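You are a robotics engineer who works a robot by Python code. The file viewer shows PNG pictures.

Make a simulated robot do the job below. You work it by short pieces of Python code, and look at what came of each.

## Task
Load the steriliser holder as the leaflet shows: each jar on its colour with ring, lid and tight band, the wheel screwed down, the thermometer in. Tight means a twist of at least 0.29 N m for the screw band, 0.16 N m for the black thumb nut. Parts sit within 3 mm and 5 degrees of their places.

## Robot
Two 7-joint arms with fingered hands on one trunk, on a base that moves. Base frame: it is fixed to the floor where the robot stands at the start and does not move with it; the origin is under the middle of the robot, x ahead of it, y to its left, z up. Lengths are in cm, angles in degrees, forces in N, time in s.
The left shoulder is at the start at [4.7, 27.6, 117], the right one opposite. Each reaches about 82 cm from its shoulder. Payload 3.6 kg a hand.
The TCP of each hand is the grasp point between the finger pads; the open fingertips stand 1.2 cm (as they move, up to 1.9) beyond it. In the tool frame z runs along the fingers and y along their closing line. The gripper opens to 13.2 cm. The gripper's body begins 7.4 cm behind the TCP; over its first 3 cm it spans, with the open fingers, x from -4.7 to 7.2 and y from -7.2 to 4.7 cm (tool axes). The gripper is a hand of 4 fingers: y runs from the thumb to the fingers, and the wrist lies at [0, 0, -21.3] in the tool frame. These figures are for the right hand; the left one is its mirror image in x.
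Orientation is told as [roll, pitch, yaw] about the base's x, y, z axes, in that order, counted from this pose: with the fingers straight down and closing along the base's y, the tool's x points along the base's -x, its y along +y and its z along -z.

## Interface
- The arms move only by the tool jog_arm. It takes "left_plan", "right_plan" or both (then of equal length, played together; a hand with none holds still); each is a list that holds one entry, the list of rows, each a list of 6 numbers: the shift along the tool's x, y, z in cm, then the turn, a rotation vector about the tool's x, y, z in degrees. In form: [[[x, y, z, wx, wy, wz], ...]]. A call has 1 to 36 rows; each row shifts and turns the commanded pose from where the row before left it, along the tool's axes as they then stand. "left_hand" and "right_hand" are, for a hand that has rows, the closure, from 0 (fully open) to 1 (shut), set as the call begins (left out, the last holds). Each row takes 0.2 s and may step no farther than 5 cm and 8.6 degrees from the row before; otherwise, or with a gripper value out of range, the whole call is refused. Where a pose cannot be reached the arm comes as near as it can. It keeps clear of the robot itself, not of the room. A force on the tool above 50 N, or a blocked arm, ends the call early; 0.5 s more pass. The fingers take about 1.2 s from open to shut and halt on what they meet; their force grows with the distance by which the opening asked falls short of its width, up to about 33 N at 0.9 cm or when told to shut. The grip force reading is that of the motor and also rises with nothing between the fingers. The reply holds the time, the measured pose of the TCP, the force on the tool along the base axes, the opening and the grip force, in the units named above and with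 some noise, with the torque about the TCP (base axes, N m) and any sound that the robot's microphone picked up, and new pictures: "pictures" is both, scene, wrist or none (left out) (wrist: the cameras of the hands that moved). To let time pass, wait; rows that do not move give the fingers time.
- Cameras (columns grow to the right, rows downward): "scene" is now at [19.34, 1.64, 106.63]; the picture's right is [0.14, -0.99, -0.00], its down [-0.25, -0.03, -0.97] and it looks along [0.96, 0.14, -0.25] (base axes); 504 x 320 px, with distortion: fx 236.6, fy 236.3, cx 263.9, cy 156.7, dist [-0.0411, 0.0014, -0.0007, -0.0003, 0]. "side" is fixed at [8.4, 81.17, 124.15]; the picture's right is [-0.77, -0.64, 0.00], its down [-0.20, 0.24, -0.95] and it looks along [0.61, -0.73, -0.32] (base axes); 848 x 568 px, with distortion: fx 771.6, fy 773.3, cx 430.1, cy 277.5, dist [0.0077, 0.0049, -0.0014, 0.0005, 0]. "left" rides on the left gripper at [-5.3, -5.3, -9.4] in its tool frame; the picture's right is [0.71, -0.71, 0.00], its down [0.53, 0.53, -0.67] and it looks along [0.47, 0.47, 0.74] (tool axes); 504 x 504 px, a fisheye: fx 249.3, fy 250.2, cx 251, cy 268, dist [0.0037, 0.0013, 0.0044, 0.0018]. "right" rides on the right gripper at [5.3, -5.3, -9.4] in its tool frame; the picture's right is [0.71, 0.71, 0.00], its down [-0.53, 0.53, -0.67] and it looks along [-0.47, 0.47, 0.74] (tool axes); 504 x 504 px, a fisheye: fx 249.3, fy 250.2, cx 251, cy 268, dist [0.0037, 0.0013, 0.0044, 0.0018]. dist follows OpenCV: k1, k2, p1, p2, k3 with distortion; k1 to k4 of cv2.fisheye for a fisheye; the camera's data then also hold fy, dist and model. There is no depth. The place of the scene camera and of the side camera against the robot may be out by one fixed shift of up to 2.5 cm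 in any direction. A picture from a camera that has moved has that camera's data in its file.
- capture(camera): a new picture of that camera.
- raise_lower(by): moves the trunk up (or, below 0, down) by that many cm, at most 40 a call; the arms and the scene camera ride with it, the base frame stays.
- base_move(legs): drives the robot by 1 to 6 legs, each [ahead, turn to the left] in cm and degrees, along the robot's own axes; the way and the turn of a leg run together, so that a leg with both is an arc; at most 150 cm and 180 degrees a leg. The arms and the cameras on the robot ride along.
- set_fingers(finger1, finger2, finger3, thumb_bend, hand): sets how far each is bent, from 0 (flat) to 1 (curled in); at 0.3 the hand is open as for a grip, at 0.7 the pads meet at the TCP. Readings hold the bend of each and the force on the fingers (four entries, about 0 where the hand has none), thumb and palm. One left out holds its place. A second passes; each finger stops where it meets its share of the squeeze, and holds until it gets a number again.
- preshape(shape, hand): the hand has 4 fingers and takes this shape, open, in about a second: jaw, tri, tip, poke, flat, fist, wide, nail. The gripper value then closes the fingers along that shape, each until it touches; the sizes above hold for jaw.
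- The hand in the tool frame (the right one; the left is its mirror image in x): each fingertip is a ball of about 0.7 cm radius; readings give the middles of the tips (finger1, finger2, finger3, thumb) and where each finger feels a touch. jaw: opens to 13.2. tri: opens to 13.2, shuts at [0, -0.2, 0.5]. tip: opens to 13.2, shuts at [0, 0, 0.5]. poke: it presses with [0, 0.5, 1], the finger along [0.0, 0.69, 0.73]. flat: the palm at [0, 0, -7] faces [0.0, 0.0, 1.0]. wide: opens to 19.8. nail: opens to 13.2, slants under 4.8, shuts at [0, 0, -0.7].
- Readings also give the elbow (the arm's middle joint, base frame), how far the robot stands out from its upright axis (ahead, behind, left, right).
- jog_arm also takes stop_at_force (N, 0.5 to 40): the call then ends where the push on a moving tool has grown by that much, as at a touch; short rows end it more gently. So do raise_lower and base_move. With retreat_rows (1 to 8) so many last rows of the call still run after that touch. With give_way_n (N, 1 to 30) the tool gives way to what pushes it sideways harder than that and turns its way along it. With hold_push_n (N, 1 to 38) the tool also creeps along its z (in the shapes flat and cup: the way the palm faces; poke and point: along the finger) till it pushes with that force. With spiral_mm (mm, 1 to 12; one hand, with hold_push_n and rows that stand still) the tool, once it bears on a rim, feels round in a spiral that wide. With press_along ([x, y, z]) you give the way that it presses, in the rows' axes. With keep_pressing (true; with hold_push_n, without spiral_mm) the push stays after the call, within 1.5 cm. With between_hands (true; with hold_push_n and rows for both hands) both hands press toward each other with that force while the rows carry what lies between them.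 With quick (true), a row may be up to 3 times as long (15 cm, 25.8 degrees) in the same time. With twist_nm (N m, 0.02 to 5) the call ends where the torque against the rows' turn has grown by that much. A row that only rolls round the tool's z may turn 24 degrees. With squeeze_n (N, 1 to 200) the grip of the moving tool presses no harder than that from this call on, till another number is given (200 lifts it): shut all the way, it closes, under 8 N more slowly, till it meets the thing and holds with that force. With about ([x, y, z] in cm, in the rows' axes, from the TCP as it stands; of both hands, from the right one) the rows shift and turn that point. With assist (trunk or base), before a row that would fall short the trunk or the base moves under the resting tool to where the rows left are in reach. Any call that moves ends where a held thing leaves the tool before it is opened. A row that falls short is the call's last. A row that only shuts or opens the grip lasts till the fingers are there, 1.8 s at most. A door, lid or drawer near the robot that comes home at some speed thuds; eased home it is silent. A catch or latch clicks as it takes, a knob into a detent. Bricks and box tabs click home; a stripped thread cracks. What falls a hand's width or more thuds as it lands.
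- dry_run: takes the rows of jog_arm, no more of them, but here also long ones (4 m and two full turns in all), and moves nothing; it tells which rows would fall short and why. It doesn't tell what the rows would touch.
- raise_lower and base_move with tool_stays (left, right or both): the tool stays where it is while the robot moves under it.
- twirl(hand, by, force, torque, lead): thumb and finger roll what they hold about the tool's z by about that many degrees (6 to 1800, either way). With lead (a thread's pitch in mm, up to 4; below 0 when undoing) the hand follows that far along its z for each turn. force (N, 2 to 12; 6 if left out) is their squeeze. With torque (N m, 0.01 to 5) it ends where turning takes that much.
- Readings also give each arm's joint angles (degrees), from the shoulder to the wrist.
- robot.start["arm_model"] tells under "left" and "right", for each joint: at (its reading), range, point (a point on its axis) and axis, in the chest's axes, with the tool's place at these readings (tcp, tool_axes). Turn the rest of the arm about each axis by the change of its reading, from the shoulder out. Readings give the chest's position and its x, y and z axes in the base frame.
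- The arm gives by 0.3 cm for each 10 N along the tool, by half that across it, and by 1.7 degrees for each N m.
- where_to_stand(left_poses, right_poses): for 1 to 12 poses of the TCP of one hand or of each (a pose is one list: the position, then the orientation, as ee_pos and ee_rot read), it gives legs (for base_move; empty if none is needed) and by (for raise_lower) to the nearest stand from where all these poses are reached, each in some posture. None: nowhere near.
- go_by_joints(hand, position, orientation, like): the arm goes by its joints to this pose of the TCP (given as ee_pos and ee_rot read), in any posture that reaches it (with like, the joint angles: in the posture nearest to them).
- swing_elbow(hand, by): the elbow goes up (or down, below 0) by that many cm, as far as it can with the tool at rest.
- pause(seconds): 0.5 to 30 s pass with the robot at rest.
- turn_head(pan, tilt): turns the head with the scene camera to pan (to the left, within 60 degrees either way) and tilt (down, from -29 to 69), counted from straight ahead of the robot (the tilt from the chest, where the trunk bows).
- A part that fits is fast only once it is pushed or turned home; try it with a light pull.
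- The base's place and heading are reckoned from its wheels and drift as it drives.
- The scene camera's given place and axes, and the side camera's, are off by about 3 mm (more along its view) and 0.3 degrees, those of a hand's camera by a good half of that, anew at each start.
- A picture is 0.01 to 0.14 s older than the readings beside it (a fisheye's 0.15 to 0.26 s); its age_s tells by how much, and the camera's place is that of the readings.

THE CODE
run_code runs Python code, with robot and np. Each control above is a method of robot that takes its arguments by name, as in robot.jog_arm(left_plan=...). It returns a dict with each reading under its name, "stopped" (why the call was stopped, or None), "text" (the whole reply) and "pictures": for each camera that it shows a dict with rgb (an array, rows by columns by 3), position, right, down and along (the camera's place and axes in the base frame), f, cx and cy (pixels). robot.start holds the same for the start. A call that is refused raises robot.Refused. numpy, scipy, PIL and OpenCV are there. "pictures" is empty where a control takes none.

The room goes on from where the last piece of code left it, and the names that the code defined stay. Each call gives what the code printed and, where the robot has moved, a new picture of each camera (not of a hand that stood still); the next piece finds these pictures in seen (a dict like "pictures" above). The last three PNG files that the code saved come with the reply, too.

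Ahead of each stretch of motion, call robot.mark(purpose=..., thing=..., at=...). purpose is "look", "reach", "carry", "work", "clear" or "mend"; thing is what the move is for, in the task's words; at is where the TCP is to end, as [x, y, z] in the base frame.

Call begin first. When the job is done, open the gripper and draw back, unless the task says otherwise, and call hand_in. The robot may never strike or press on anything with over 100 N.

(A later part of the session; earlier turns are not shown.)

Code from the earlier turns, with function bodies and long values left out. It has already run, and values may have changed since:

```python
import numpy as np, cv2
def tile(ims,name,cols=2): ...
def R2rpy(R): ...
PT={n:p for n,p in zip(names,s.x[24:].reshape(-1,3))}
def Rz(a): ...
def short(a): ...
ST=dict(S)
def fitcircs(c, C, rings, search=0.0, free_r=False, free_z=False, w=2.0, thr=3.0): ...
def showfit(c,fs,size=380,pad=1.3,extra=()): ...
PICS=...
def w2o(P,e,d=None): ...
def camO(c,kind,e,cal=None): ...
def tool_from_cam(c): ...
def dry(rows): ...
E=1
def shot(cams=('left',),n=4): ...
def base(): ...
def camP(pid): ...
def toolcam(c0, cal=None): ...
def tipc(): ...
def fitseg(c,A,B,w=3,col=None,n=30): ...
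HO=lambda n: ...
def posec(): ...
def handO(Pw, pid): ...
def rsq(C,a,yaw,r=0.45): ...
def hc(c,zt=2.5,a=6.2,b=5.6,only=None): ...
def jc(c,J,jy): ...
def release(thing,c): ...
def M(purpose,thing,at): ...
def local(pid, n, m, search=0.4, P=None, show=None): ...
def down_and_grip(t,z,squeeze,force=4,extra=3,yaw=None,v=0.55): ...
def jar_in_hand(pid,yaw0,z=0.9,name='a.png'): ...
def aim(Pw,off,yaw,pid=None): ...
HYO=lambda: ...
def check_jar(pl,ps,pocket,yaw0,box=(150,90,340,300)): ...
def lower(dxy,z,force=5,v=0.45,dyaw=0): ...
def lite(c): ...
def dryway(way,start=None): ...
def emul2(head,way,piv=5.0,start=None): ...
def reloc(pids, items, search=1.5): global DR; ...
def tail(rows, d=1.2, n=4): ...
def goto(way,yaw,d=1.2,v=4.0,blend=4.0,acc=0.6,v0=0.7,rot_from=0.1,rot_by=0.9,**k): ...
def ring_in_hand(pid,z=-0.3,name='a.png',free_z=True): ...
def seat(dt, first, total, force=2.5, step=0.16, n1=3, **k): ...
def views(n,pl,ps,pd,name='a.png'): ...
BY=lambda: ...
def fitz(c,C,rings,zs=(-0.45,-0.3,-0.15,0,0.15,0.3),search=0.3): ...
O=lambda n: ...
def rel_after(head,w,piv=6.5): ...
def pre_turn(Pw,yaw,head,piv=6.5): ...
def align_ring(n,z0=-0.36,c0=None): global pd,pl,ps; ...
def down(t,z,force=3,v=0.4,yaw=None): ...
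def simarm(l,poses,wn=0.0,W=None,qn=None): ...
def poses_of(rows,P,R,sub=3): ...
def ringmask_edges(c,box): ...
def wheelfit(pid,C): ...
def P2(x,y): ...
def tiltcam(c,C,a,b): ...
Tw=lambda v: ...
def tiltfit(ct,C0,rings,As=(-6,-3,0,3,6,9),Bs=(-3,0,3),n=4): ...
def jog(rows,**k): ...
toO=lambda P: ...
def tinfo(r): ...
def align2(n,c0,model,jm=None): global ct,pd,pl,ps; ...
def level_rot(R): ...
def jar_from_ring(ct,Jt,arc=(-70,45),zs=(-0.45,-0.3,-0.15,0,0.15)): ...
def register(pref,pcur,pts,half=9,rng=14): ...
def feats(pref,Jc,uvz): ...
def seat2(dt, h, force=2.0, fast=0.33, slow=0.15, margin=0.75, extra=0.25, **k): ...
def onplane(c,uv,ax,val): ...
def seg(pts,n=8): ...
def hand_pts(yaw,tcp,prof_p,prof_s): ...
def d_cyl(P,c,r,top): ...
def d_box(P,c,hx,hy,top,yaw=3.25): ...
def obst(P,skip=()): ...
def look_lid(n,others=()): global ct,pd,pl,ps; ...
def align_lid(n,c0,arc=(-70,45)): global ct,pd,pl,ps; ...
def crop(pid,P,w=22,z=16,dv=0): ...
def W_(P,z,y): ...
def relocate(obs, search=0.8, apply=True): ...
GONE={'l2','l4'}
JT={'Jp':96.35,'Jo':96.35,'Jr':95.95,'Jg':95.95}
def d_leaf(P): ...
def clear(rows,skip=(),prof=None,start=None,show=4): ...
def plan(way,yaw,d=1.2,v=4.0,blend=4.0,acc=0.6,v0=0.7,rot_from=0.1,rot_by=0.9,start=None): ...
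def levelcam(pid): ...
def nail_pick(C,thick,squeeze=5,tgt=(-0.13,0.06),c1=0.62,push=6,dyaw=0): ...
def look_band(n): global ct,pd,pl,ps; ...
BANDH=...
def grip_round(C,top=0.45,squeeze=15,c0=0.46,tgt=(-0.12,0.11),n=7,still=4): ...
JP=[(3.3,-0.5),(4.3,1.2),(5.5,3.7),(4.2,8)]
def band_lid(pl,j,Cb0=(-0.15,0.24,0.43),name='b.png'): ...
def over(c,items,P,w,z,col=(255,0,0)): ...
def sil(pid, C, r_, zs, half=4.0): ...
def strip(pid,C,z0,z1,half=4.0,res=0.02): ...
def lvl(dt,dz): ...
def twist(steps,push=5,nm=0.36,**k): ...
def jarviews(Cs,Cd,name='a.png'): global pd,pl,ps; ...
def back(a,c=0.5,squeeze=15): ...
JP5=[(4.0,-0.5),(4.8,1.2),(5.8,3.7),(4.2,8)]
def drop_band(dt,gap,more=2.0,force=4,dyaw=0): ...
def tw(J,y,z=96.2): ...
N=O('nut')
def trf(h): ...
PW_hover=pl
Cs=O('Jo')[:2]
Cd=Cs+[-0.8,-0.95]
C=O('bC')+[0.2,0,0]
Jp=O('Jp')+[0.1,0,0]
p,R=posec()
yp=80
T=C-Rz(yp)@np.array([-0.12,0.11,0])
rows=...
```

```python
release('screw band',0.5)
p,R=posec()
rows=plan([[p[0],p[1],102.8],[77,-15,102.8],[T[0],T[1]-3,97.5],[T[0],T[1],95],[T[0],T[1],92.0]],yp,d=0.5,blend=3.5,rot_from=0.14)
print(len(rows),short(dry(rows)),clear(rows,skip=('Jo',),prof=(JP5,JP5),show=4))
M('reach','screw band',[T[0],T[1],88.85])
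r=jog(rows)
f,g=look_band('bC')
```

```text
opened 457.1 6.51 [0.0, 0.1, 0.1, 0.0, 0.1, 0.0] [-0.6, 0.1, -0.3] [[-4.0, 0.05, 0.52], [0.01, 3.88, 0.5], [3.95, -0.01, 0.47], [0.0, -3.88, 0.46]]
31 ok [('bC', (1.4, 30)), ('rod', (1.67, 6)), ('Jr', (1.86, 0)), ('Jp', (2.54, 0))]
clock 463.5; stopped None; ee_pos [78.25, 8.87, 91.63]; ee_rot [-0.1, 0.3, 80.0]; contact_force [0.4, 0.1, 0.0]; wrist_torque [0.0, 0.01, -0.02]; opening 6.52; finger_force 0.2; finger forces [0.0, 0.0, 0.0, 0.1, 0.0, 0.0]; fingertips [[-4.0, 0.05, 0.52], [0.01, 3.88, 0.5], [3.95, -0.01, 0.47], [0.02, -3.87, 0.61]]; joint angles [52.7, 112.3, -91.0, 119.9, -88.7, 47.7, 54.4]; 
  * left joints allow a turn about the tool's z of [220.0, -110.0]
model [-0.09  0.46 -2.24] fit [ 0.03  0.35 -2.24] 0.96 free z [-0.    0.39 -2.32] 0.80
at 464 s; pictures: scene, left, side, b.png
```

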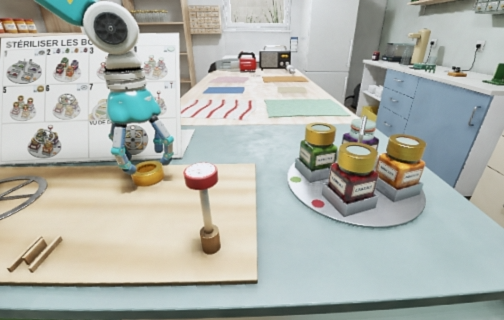

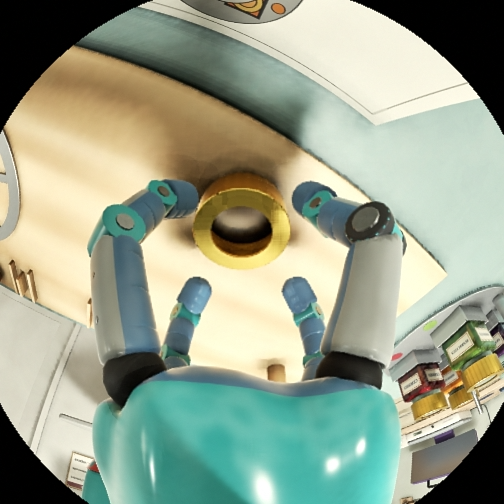

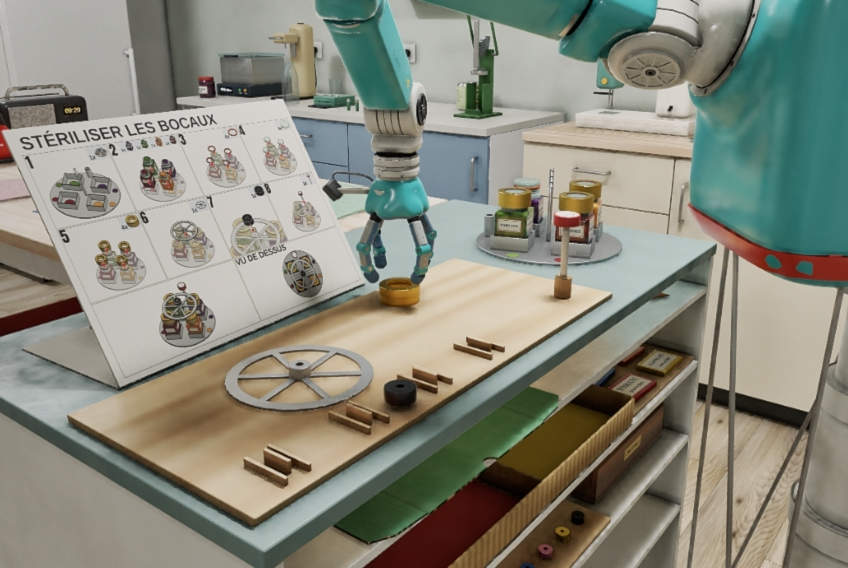

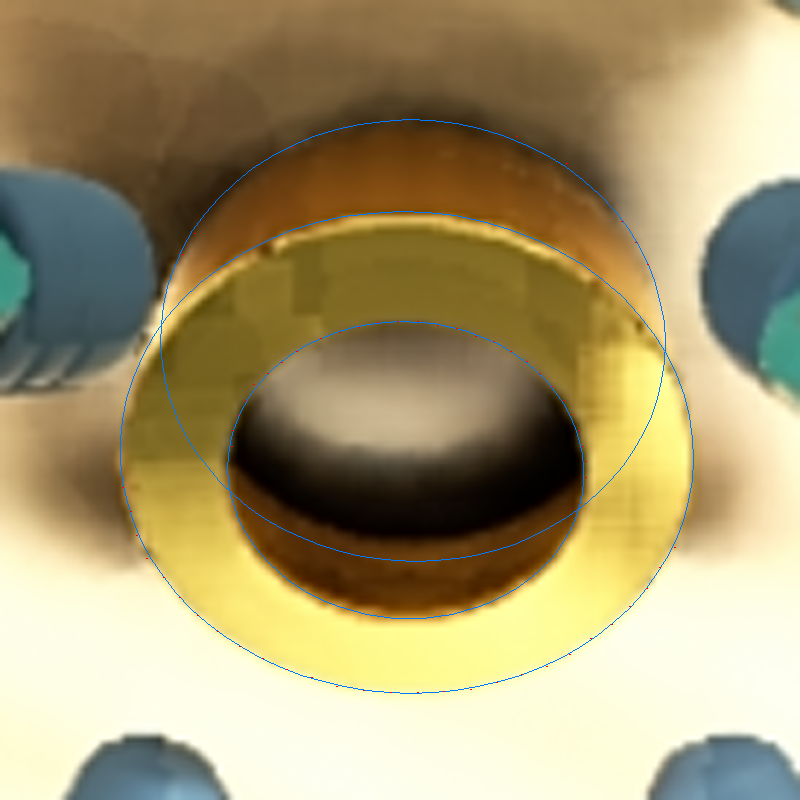

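```python
r=grip_round((f['C']+g['C'])/2,top=0.45,squeeze=15,c0=0.46)
pl=shot(('left',),8); ct=toolcam(PICS[pl][0]); f0=fitz(ct,np.array([-0.12,0.15,0.45]),BANDH,zs=(-0.15,0,0.15),search=0.2); print(f0['C'],f0['inl'],tipc())
assert min(np.array(r['left_finger forces'])[[0,1,2,4]])>8 and abs(r['left_opening']-5.2)<0.3
yw=183
T=np.r_[Jp[:2],0]-Rz(yw)@np.r_[tipc(),0]
p,R=posec()
rows=plan([[p[0],p[1],96],[80.5,-10,103.2],[T[0],T[1],103.2],[T[0],T[1],98.8]],yw,d=0.8,blend=4,rot_from=0.12)
a=short(dry(rows)); cl=clear(rows,skip=('bC',),prof=(JP,JP),show=5); print(O('Jo'),T,len(rows),a,cl)
assert a=='ok' and cl[0][1][0]>0.9
M('carry','screw band',[T[0],T[1],96.3])
r=jog(rows); GONE.add('bC'); tinfo(r); print(posec()[0],R2rpy(posec()[1]))
Cs=O('Jp')[:2]; Cd=Cs+[-0.8,-0.95]
jarviews(Cs,Cd)
ct,fb,g=band_lid(pl,'Jp',Cb0=(-0.14,0.18,0.45))
```

```text
[77.89  9.08 88.86] 7.04 [0.0, 0.1, 0.0, 0.1, 0.0, 0.0] [0.7, -1.0, 0.0]
clock 466.9; stopped None; ee_pos [78.01, 9.11, 88.92]; ee_rot [0.0, -0.2, 80.1]; contact_force [0.8, 0.4, 1.1]; wrist_torque [0.01, -0.01, 0.02]; opening 5.06; finger_force 15.2; finger forces [12.2, 13.4, 13.7, 0.0, 13.3, 0.0]; fingertips [[-3.12, 0.02, 0.55], [-0.04, 3.4, 0.51], [3.28, 0.02, 0.47], [-0.01, -2.91, 0.46]]; joint angles [50.1, 109.1, -92.4, 118.6, -92.6, 44.7, 57.2]; 
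  * left_mean force [-0.11, 0.0, -0.01]
  * left_touch [[-2.72, 0.07, 0.58], [0.08, 2.94, 0.48], [2.8, 0.02, 0.48], [-0.06, -2.7, 0.59]]
  * right_mean force [-0.06, -0.22, 0.15]
  * left joints allow a turn about the tool's z of [230.0, -110.0]
contacts (inward, below): [(0.4, 0.03), (0.46, -0.03), (0.48, 0.01), (0.21, 0.13)]
[-0.27  0.33  0.26] 0.7430167597765364 [-0.08  0.24]
[ 76.72 -37.71  95.93] [ 86.26 -33.49   0.  ] 24 ok [('Jp', (1.16, 23)), ('rod', (2.57, 23)), ('Jg', (3.82, 23)), ('Jo', (3.93, 23)), ('leafcam', (5.55, 0))]
clock 472.2; stopped None; ee_pos [86.32, -33.57, 99.01]; ee_rot [0.0, 0.3, -177.0]; contact_force [-0.4, 0.0, 0.4]; wrist_torque [0.01, 0.01, -0.01]; opening 5.08; finger_force 14.8; finger forces [12.1, 13.6, 13.6, 0.0, 13.8, 0.0]; fingertips [[-3.12, 0.02, 0.55], [0.07, 3.26, 0.38], [3.28, 0.02, 0.47], [-0.01, -2.91, 0.46]]; joint angles [83.8, 41.5, -83.0, 47.7, -81.6, 82.0, 161.3]; 
  * left_touch [[-2.69, 0.05, 0.53], [0.1, 2.84, 0.4], [2.95, -0.11, 0.49], [-0.09, -2.63, 0.56]]
  * left joints allow a turn about the tool's z of [330.0, -10.0]
contacts (inward, below): [(0.43, -0.02), (0.42, 0.02), (0.33, 0.02), (0.28, 0.1)]
[ 86.37 -33.49  99.02] [   0.23    0.25 -176.77]
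scene125 right is [-0.38 -0.93]
side125 right is [-0.84 -0.54]
band [-0.17  0.21  0.39] 0.73 0.29  lid z0 -2.694371090335224
  lid [-0.44  0.27 -3.16] 0.77 0.30
  lid [-0.43  0.28 -3.16] 0.82 0.32
  lid [-0.21  0.07 -2.8 ] 0.62 0.28
  lid [-0.16 -0.1  -2.61] 0.62 0.34
at 472 s; pictures: scene, left, side, a.png, b.png
```

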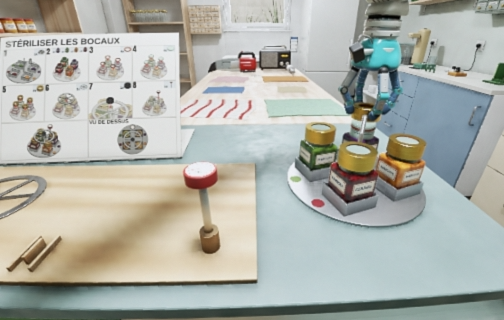

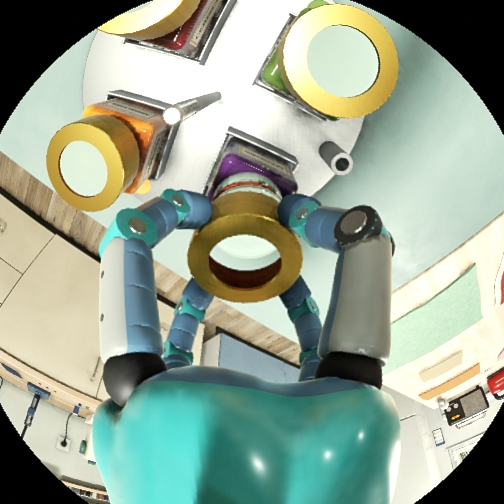

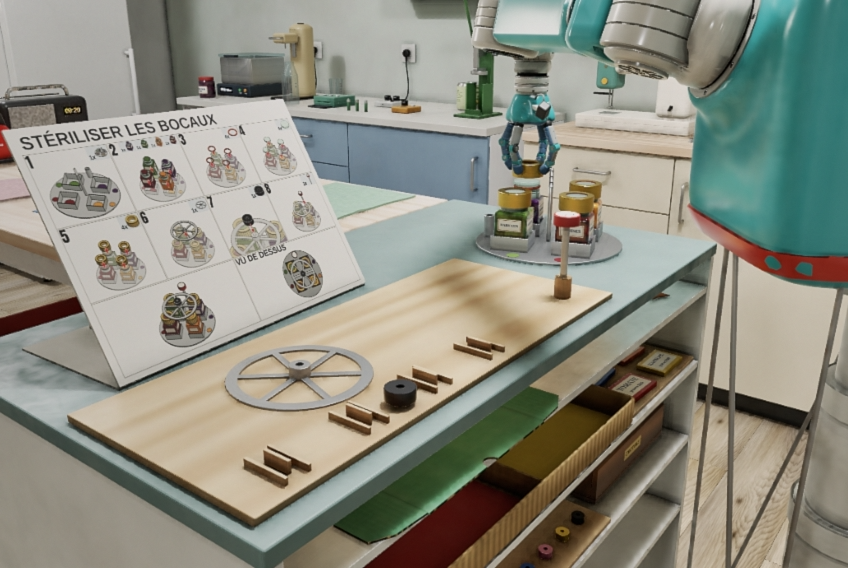

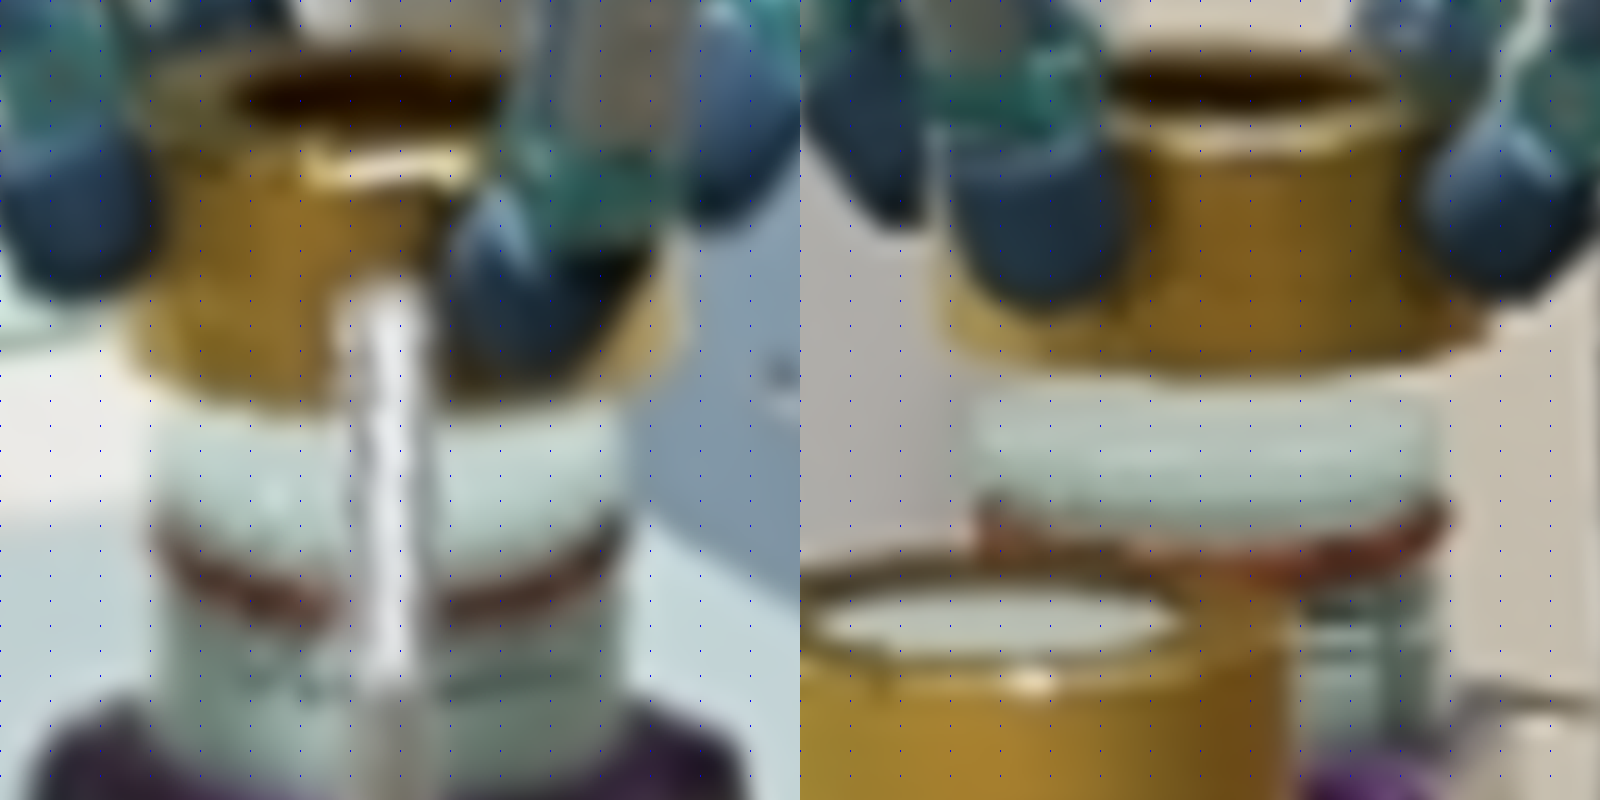

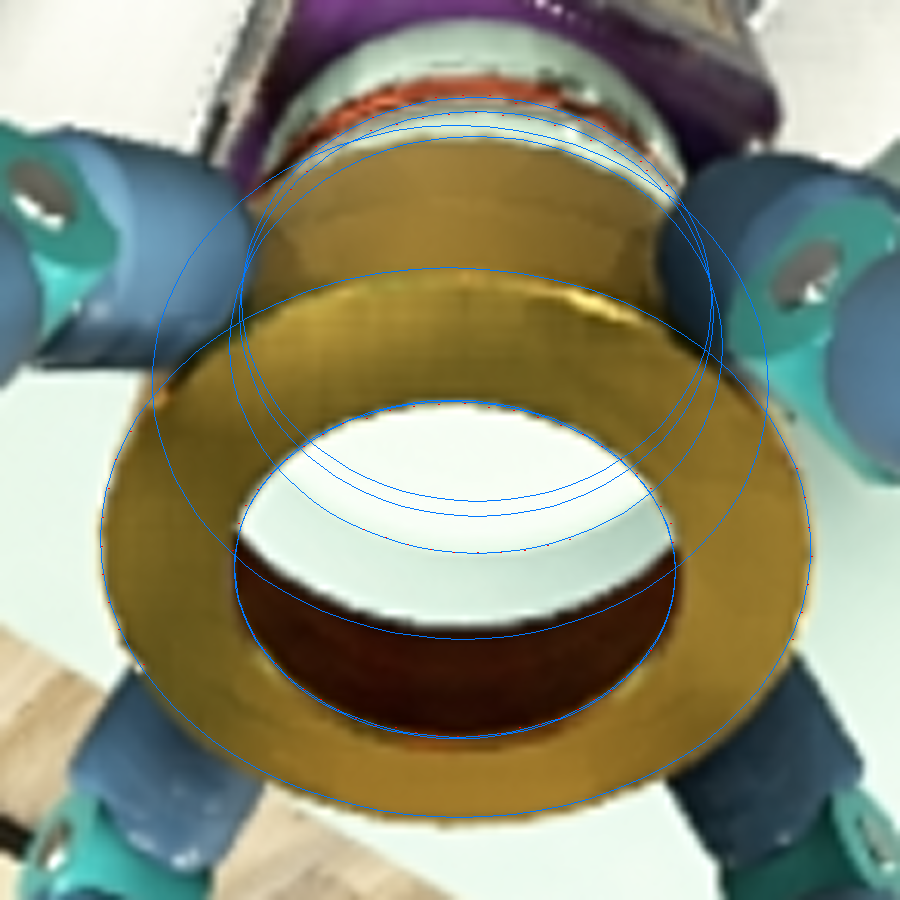

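```python
r=drop_band(np.array([0.02,-0.15]),gap=0.9,more=1.8)
jarviews(Cs,Cd)
```

```text
clock 474.9; stopped stopped in row 11 (left hand): the force on the tool changed by as much as was asked; the commanded pose now lies on the row's line, as far along as the tool got; ee_pos [86.44, -33.52, 97.3]; ee_rot [-0.4, -0.3, -176.9]; contact_force [0.1, 0.6, 0.9]; wrist_torque [-0.08, 0.03, 0.01]; opening 5.06; finger_force 14.6; finger forces [12.7, 14.4, 14.5, 0.1, 13.2, 0.1]; fingertips [[-3.12, 0.02, 0.55], [0.07, 3.26, 0.38], [3.28, 0.02, 0.47], [0.0, -3.15, 0.51]]; joint angles [82.3, 40.4, -83.2, 46.1, -81.7, 81.1, 160.3]; 
  * left_touch [[-2.64, 0.16, 0.55], [0.06, 2.94, 0.42], [2.87, -0.05, 0.52], [-0.09, -2.65, 0.48]]
  * left joints allow a turn about the tool's z of [330.0, -10.0]
  * stopped in row 11 (left hand) the force on the tool changed by as much as was asked; the commanded pose now lies on the row's line, as far along as the tool got
cam tcp [ 86.2  -33.25  97.2 ] [  -0.3    -0.27 -176.98] moved (tool level) [ 0.16 -0.26 -1.82] asked [ 0.02 -0.15]
contacts (inward, below): [(0.48, 0.0), (0.32, 0.04), (0.41, 0.05), (0.5, -0.03)]
scene126 right is [-0.38 -0.93]
side126 right is [-0.84 -0.54]
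at 475 s; pictures: scene, left, side, a.png
```

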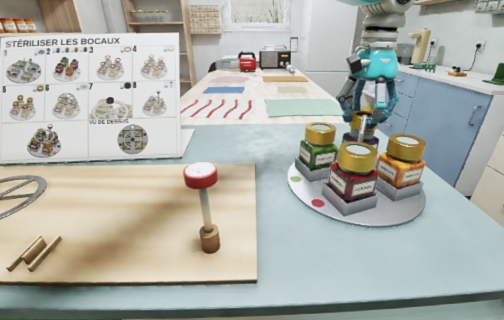

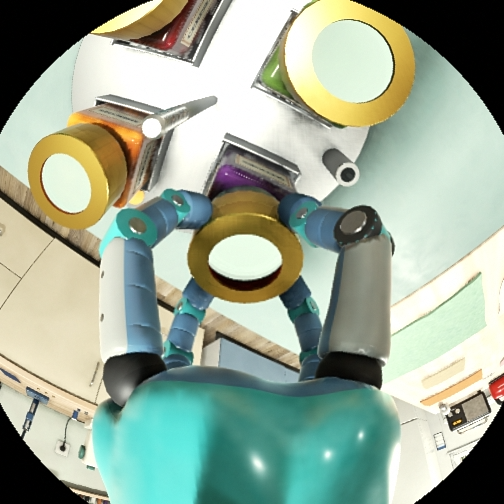

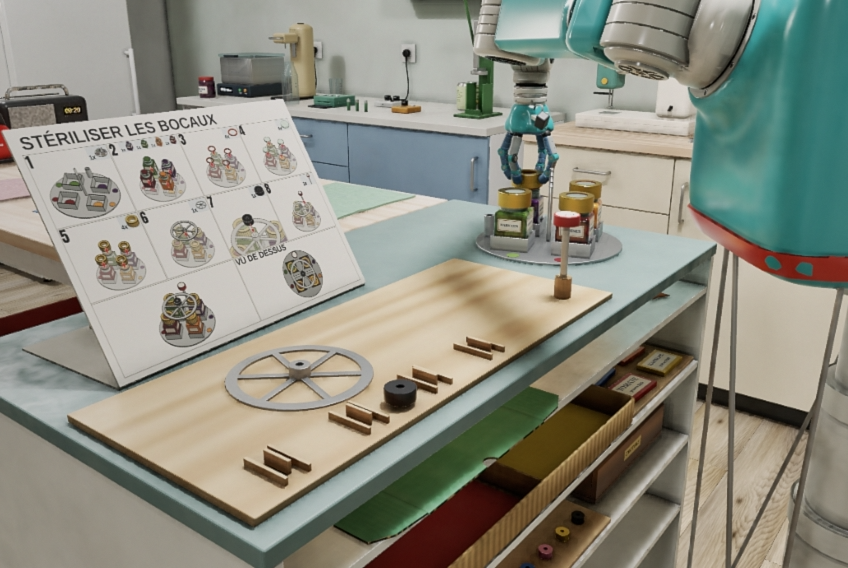

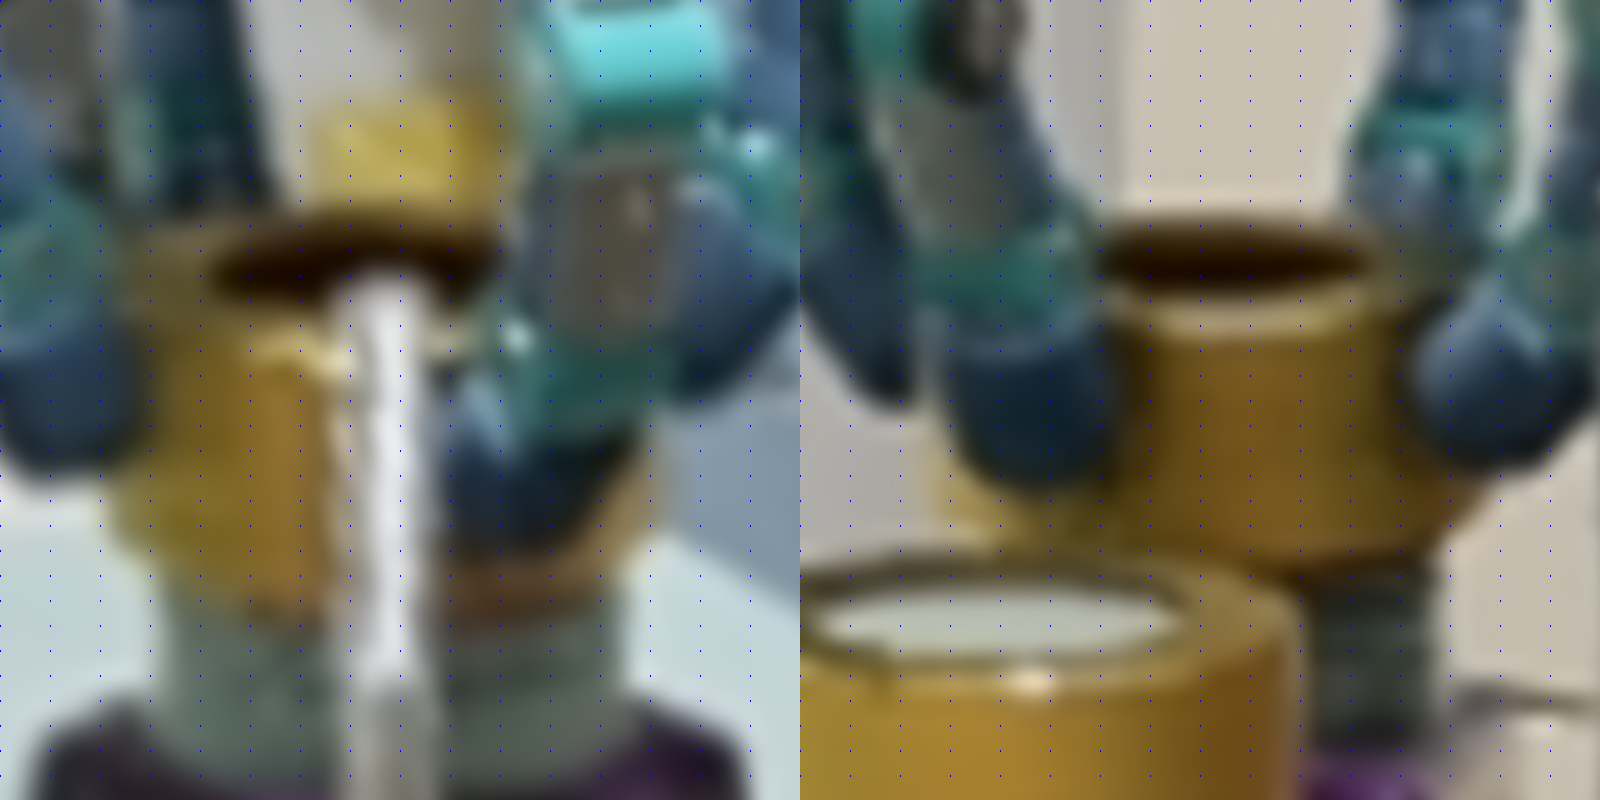

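```python
M('work','screw band',[86.3,-33.5,95.5])
r=twist([5,9]+[14]*21+[11,5,2],push=6,nm=0.40)
jarviews(Cs,Cd)
```

```text
clock 480.6; stopped None; ee_pos [86.24, -33.46, 96.04]; ee_rot [-0.1, -0.1, -143.3]; contact_force [1.6, -0.7, 5.0]; wrist_torque [0.02, 0.0, 0.06]; opening 5.15; finger_force 15.6; finger forces [11.3, 14.6, 14.6, 0.0, 12.9, 0.0]; fingertips [[-3.1, 0.0, 0.45], [0.07, 3.26, 0.38], [3.26, 0.01, 0.41], [-0.01, -2.99, 0.47]]; joint angles [79.2, 39.4, -77.4, 45.6, -87.1, 82.0, -166.0]; 
  * left_touch [[-2.7, 0.01, 0.42], [0.09, 2.97, 0.44], [2.94, -0.1, 0.4], [-0.11, -2.68, 0.51]]
  * left joints allow a turn about the tool's z of [0.0, -340.0]
contacts (inward, below): [(0.4, -0.03), (0.29, 0.06), (0.32, -0.01), (0.31, 0.04)]
cam tcp [ 86.23 -33.36  96.07] [  -0.04   -0.01 -143.23]
scene127 right is [-0.38 -0.93]
side127 right is [-0.84 -0.54]
at 481 s; pictures: scene, left, side, a.png
```

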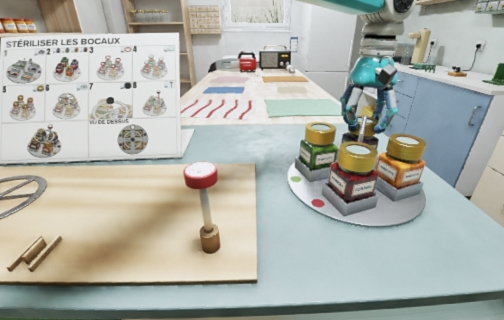

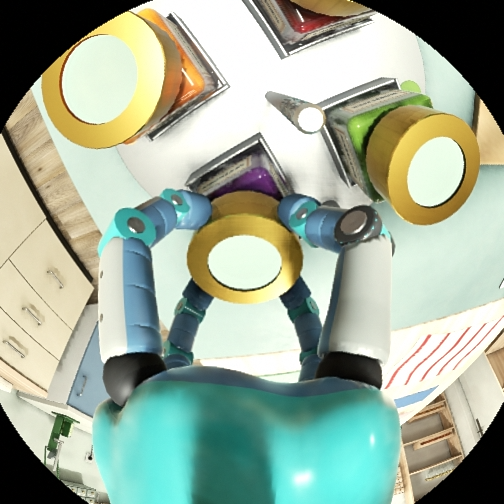

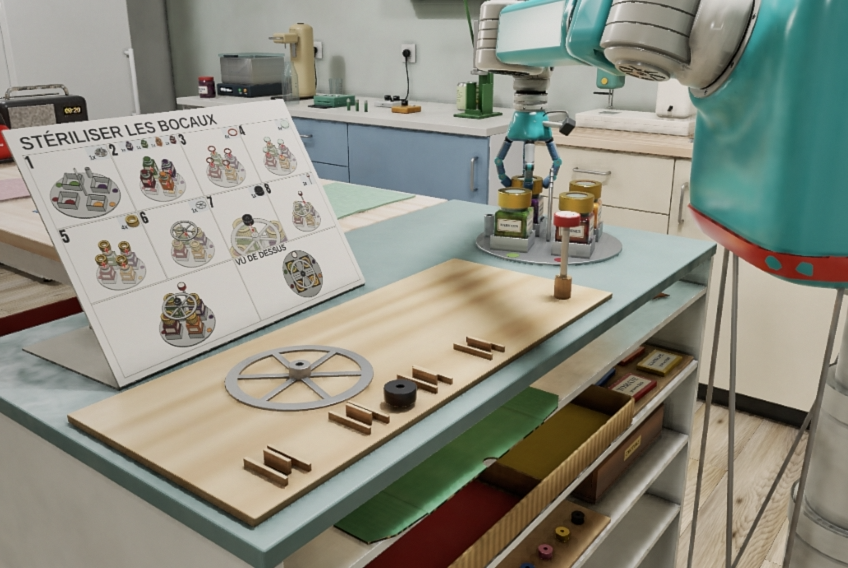

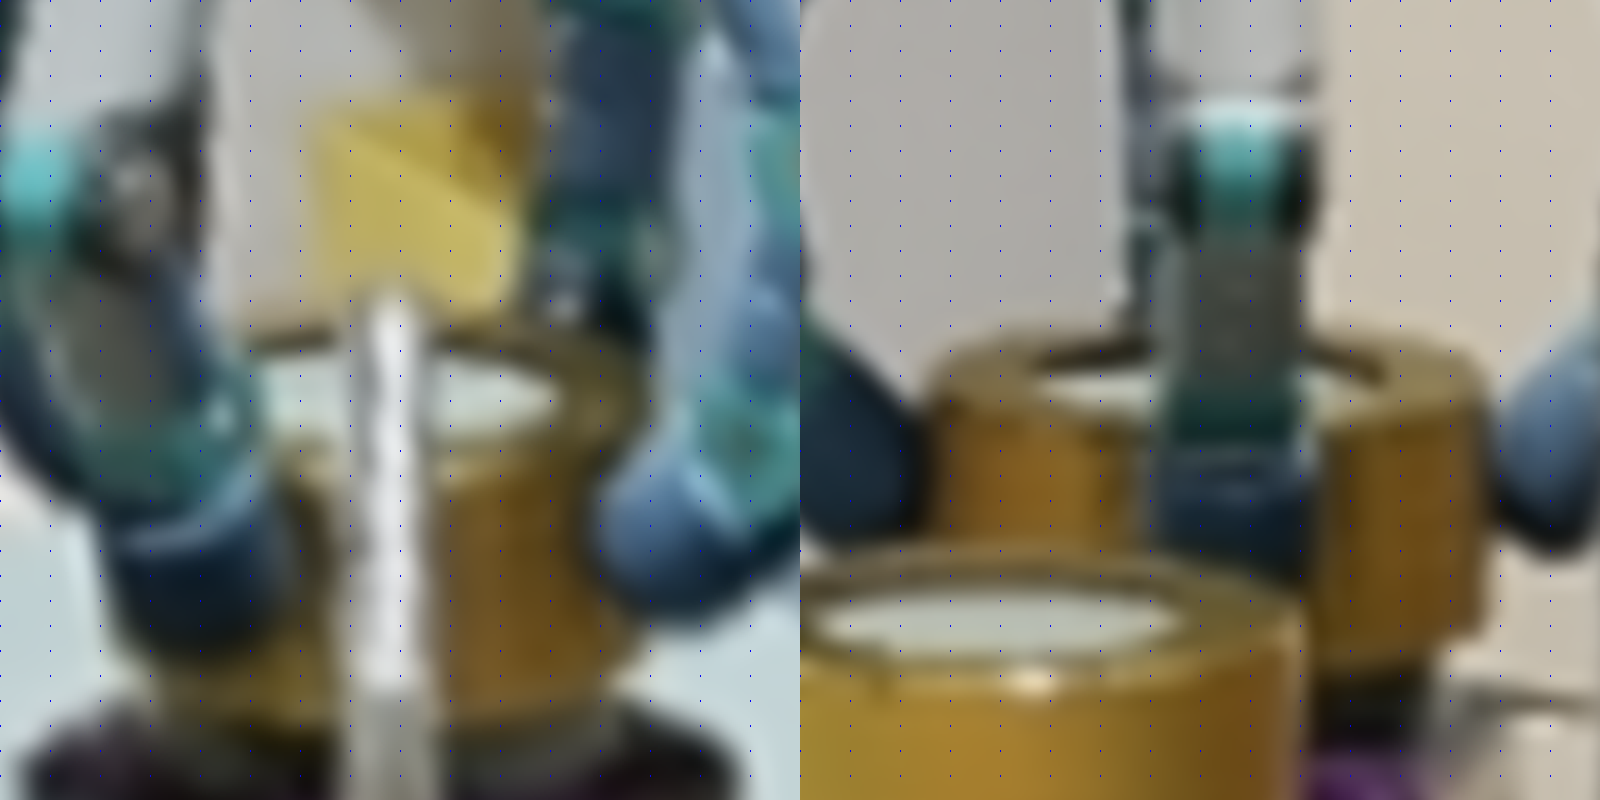

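```python
r=back(275)
r=twist([5,10]+[14]*8+[10,8]+[5.5]*23,push=4,nm=0.42)
jarviews(Cs,Cd)
```

```text
opened 482.6 6.54 [0.0, 0.0, 0.0, 0.1, 0.0, 0.1] [0.1, -1.1, -0.6]
back 485.6 [86.27, -33.43, 95.74] [0.1, -0.2, 132.2] [0.0, 0.0, 0.0, 0.0, 0.0, 0.0] [0.5, 0.4, -0.4]
clock 486.7; stopped None; ee_pos [86.26, -33.45, 95.72]; ee_rot [0.1, -0.2, 132.1]; contact_force [0.0, 0.2, -0.7]; wrist_torque [-0.05, 0.0, 0.04]; opening 5.2; finger_force 15.3; finger forces [5.8, 6.7, 7.6, 0.0, 7.2, 0.0]; fingertips [[-3.23, -0.03, 0.52], [0.06, 3.26, 0.47], [3.38, 0.02, 0.52], [-0.05, -3.3, 0.5]]; joint angles [80.1, 39.5, -80.8, 45.6, -84.4, 80.5, 109.2]; 
  * left_mean force [0.04, 0.12, 0.01]
  * left_touch [[-2.69, 0.07, 0.47], [0.01, 2.83, 0.5], [2.99, 0.03, 0.45], [0.0, -2.87, 0.53]]
  * right_mean force [0.0, -0.09, -0.16]
  * left joints allow a turn about the tool's z of [280.0, -60.0]
contacts (inward, below): [(0.54, -0.05), (0.43, 0.03), (0.39, -0.07), (0.43, 0.03)]
clock 492.4; stopped stopped in row 24 (left hand): the torque grew by the amount asked; the commanded pose is now the measured one; ee_pos [86.36, -33.72, 95.46]; ee_rot [-0.2, 0.5, -75.0]; contact_force [0.2, -0.3, -0.2]; wrist_torque [-0.04, -0.02, 0.11]; opening 5.2; finger_force 14.8; finger forces [14.1, 13.7, 13.1, 0.0, 14.1, 0.0]; fingertips [[-3.23, -0.06, 0.38], [0.06, 3.26, 0.47], [3.22, -0.06, 0.47], [0.07, -3.24, 0.49]]; joint angles [79.0, 38.2, -77.9, 43.7, -87.0, 81.7, -98.6]; 
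  * left_touch [[-2.82, 0.1, 0.41], [0.13, 2.8, 0.51], [2.73, -0.09, 0.51], [-0.1, -2.79, 0.44]]
  * left joints allow a turn about the tool's z of [70.0, -270.0]
  * stopped in row 24 (left hand) the torque grew by the amount asked; the commanded pose is now the measured one
contacts (inward, below): [(0.41, 0.03), (0.46, 0.04), (0.49, 0.04), (0.45, -0.05)]
cam tcp [ 86.32 -33.59  95.46] [ -0.1   0.4 -75. ]
scene128 right is [-0.37 -0.93]
side128 right is [-0.84 -0.54]
at 492 s; pictures: scene, left, side, a.png
```

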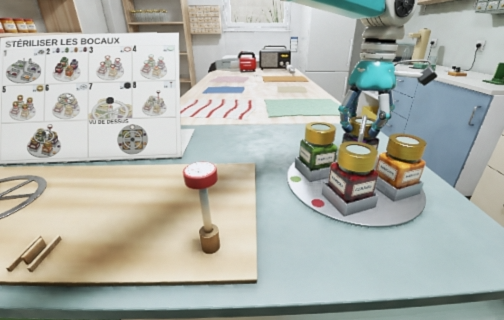

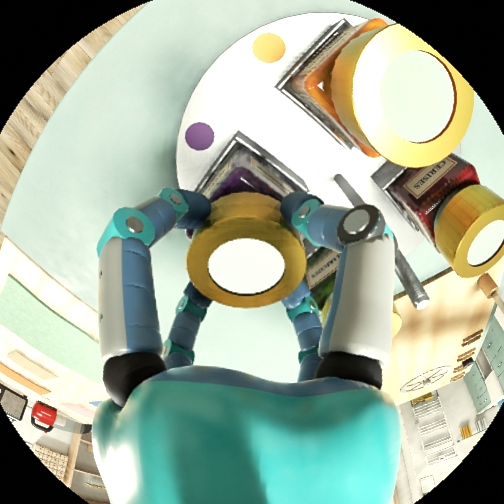

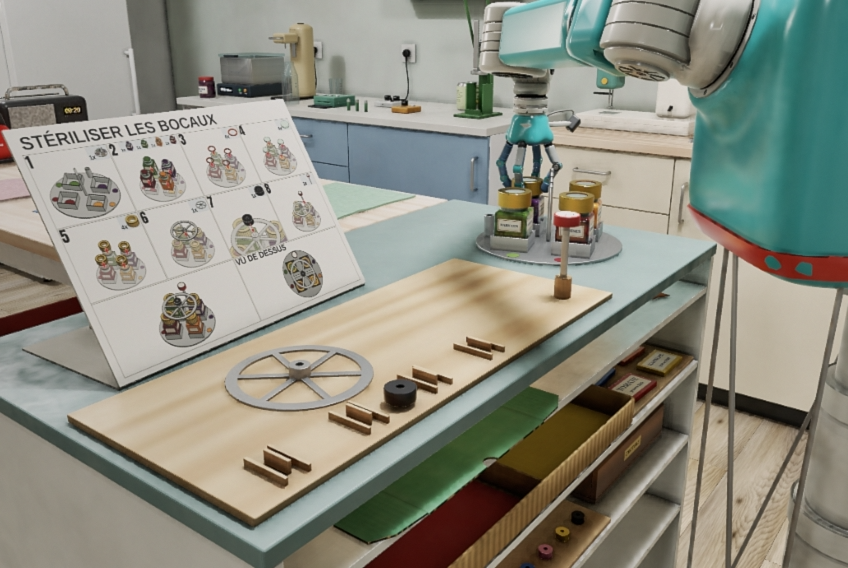

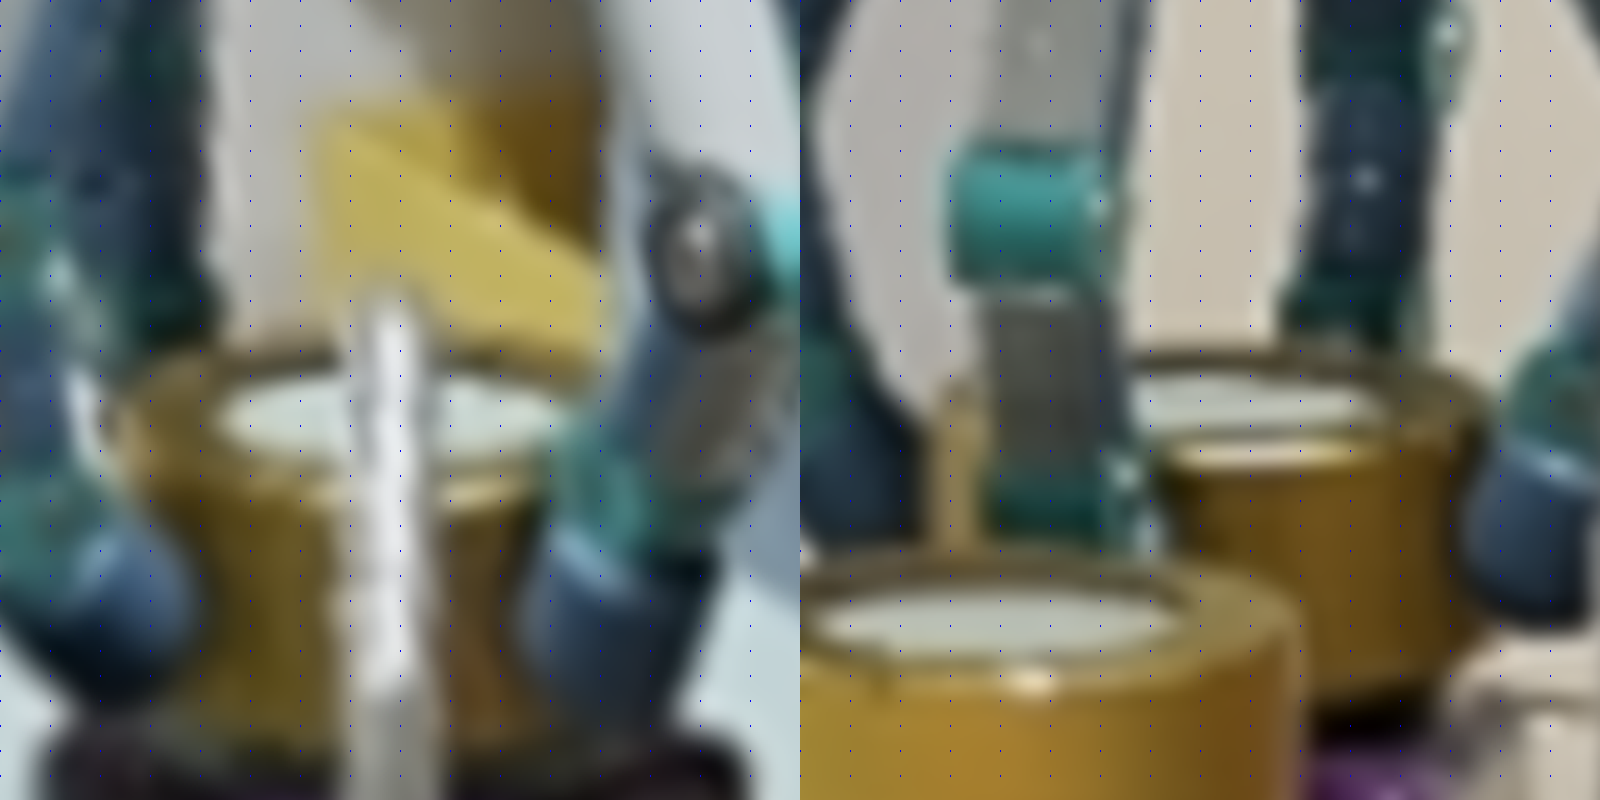

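```python
JT['Jp']=96.6
print(ST['clock'],ST['left_ee_pos'],ST['left_ee_rot'],ST['left_opening'],base(),E,GONE)
Hb=O('hub'); Ro=O('rod'); print(Hb,Ro,HYO())
# wheel as seen from the earlier hover over the third band
c=camO(*PICS[PW_hover]); Pw=w2o(PT['hub'],PICS[PW_hover][2])
fw=fitcircs(c,Pw-[0,0,1.23],[(7.87,0,None,None),(6.57,0,None,None)],search=0.8); print('wheel seen at',fw['C'],fw['inl'],'model',Pw)
p,R=posec()
for yp in [15,45,75]:
    for yr in [yp+7.4,yp+67.4]:
        print(yp,yr,short(dryway([[p[0],p[1],102.8,-75],[78,-5,102.5,-20],[Hb[0],Hb[1],96,yp],[Hb[0],Hb[1],88.5,yp],[Hb[0],Hb[1],97,yp],[76,0,104,(yp+yr)/2],[Ro[0],Ro[1],104,yr],[Ro[0],Ro[1],98,yr],[Ro[0],Ro[1],103,yr],[72,10,102,yr],[N[0],N[1],95,yr],[N[0],N[1],88.3,yr]])))
```

```text
492.4 [86.36, -33.72, 95.46] [-0.2, 0.5, -75.0] 5.2 [ 21.83 -10.45 -46.1 ] 6 {'bC', 'bA', 'bD', 'l2', 'l3', 'l4', 'l1', 'bB'}
[69.22 33.68 88.5 ] [ 79.4  -30.89  99.65] 22.713233919610303
wheel seen at [69.61 33.28 87.27] 0.4791666666666667 model [69.22 33.68 88.5 ]
15 22.4 ok
15 82.4 row 11 joint 2, 4 at it 14.6
45 52.4 row 11 joint 2, 4 at it 14.6
45 112.4 ok
75 82.4 row 11 joint 2, 4 at it 15.3
75 142.4 row 11 joint 2, 4 at it 15.3
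at 492 s; pictures: scene, side
```

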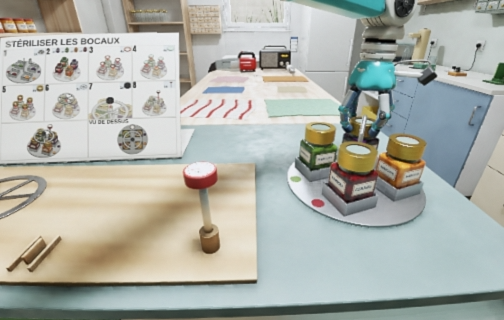

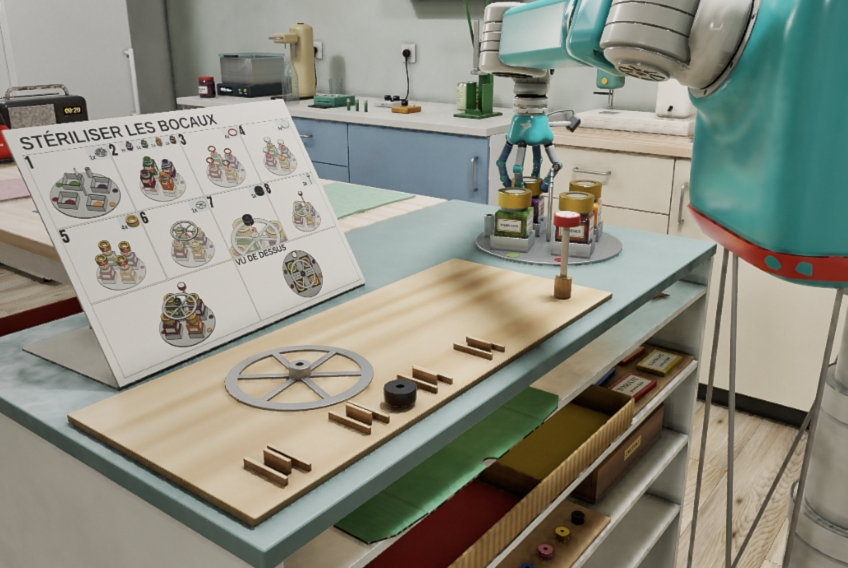

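```python
release('screw band',0.5)
p,R=posec(); yp=15.3
T=Hb+[0.35,-0.2,0]-Rz(yp)@np.array([-0.12,0.11,0])
rows=plan([[p[0],p[1],102.6],[79,-5,102.0],[T[0]+1.5,T[1]-6,96],[T[0],T[1],94],[T[0],T[1],91.0]],yp,d=0.5,blend=4,rot_from=0.14)
a=short(dry(rows)); cl=clear(rows,skip=('Jp',),prof=(JP5,JP5),show=5); print(len(rows),a,cl)
assert a=='ok' and cl[0][1][0]>0.8
M('reach','wheel',[T[0],T[1],88.6])
r=jog(rows)
pl,ps,pd=shot(('left','scene','side'),8)
ct=toolcam(PICS[pl][0]); p,R=tool_from_cam(PICS[pl][0]); print(p,R2rpy(R))
W0=np.array([-0.12,0.11,87.27-p[2]])
fw=fitcircs(ct,W0,[(7.87,0,[(-170,-60),(60,170)],None),(6.57,0,[(-100,100)],None),(7.87,0,(-60,60),None)],search=0.8)
fw2=fitz(ct,fw['C'],[(7.87,0,[(-170,-60),(60,170)],None),(6.57,0,[(-100,100)],None),(7.87,0,(-60,60),None)])
fh=fitcircs(ct,fw['C']+[0,0,1.22],[(1.14,0,(100,260),None),(0.44,0,None,None),(1.14,-1.2,(-70,70),None)],search=0.4)
print('rim',fw['C'],fw['inl'],'free z',fw2['C'],fw2['inl'],'hub',fh['C'],fh['inl'])
tile([showfit(ct,[fw2],800,1.15),showfit(ct,[fh],800,2.5)],'b.png',2)
```

```text
opened 493.6 6.59 [0.0, 0.1, 0.1, 0.1, 0.0, 0.0] [0.7, 0.3, 0.1] [[-4.02, -0.01, 0.5], [-0.01, 3.95, 0.49], [3.91, -0.02, 0.46], [-0.08, -3.91, 0.53]]
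29 ok [('Jg', (1.79, 0)), ('Jo', (1.81, 0)), ('rod', (1.93, 4)), ('hub', (2.3, 28)), ('wheel', (2.34, 28))]
clock 499.5; stopped None; ee_pos [70.1, 33.37, 90.62]; ee_rot [-0.1, 0.1, 15.1]; contact_force [0.1, -0.2, -0.9]; wrist_torque [-0.01, -0.01, 0.03]; opening 6.57; finger_force 0.1; finger forces [0.1, 0.0, 0.0, 0.0, 0.0, 0.1]; fingertips [[-4.01, -0.1, 0.59], [-0.01, 3.95, 0.49], [3.91, -0.02, 0.46], [-0.08, -3.91, 0.53]]; joint angles [51.0, 132.5, -126.0, 111.1, -58.2, 24.0, -72.3]; 
  * left joints allow a turn about the tool's z of [110.0, -340.0]
[70.12 33.53 90.71] [ 0.03  0.15 15.15]
rim [-0.53  0.39 -3.44] 0.5027624309392266 free z [-0.49  0.41 -3.3 ] 0.6574585635359116 hub [-0.56  0.48 -2.22] 0.9004524886877828
at 500 s; pictures: scene, left, side, b.png
```

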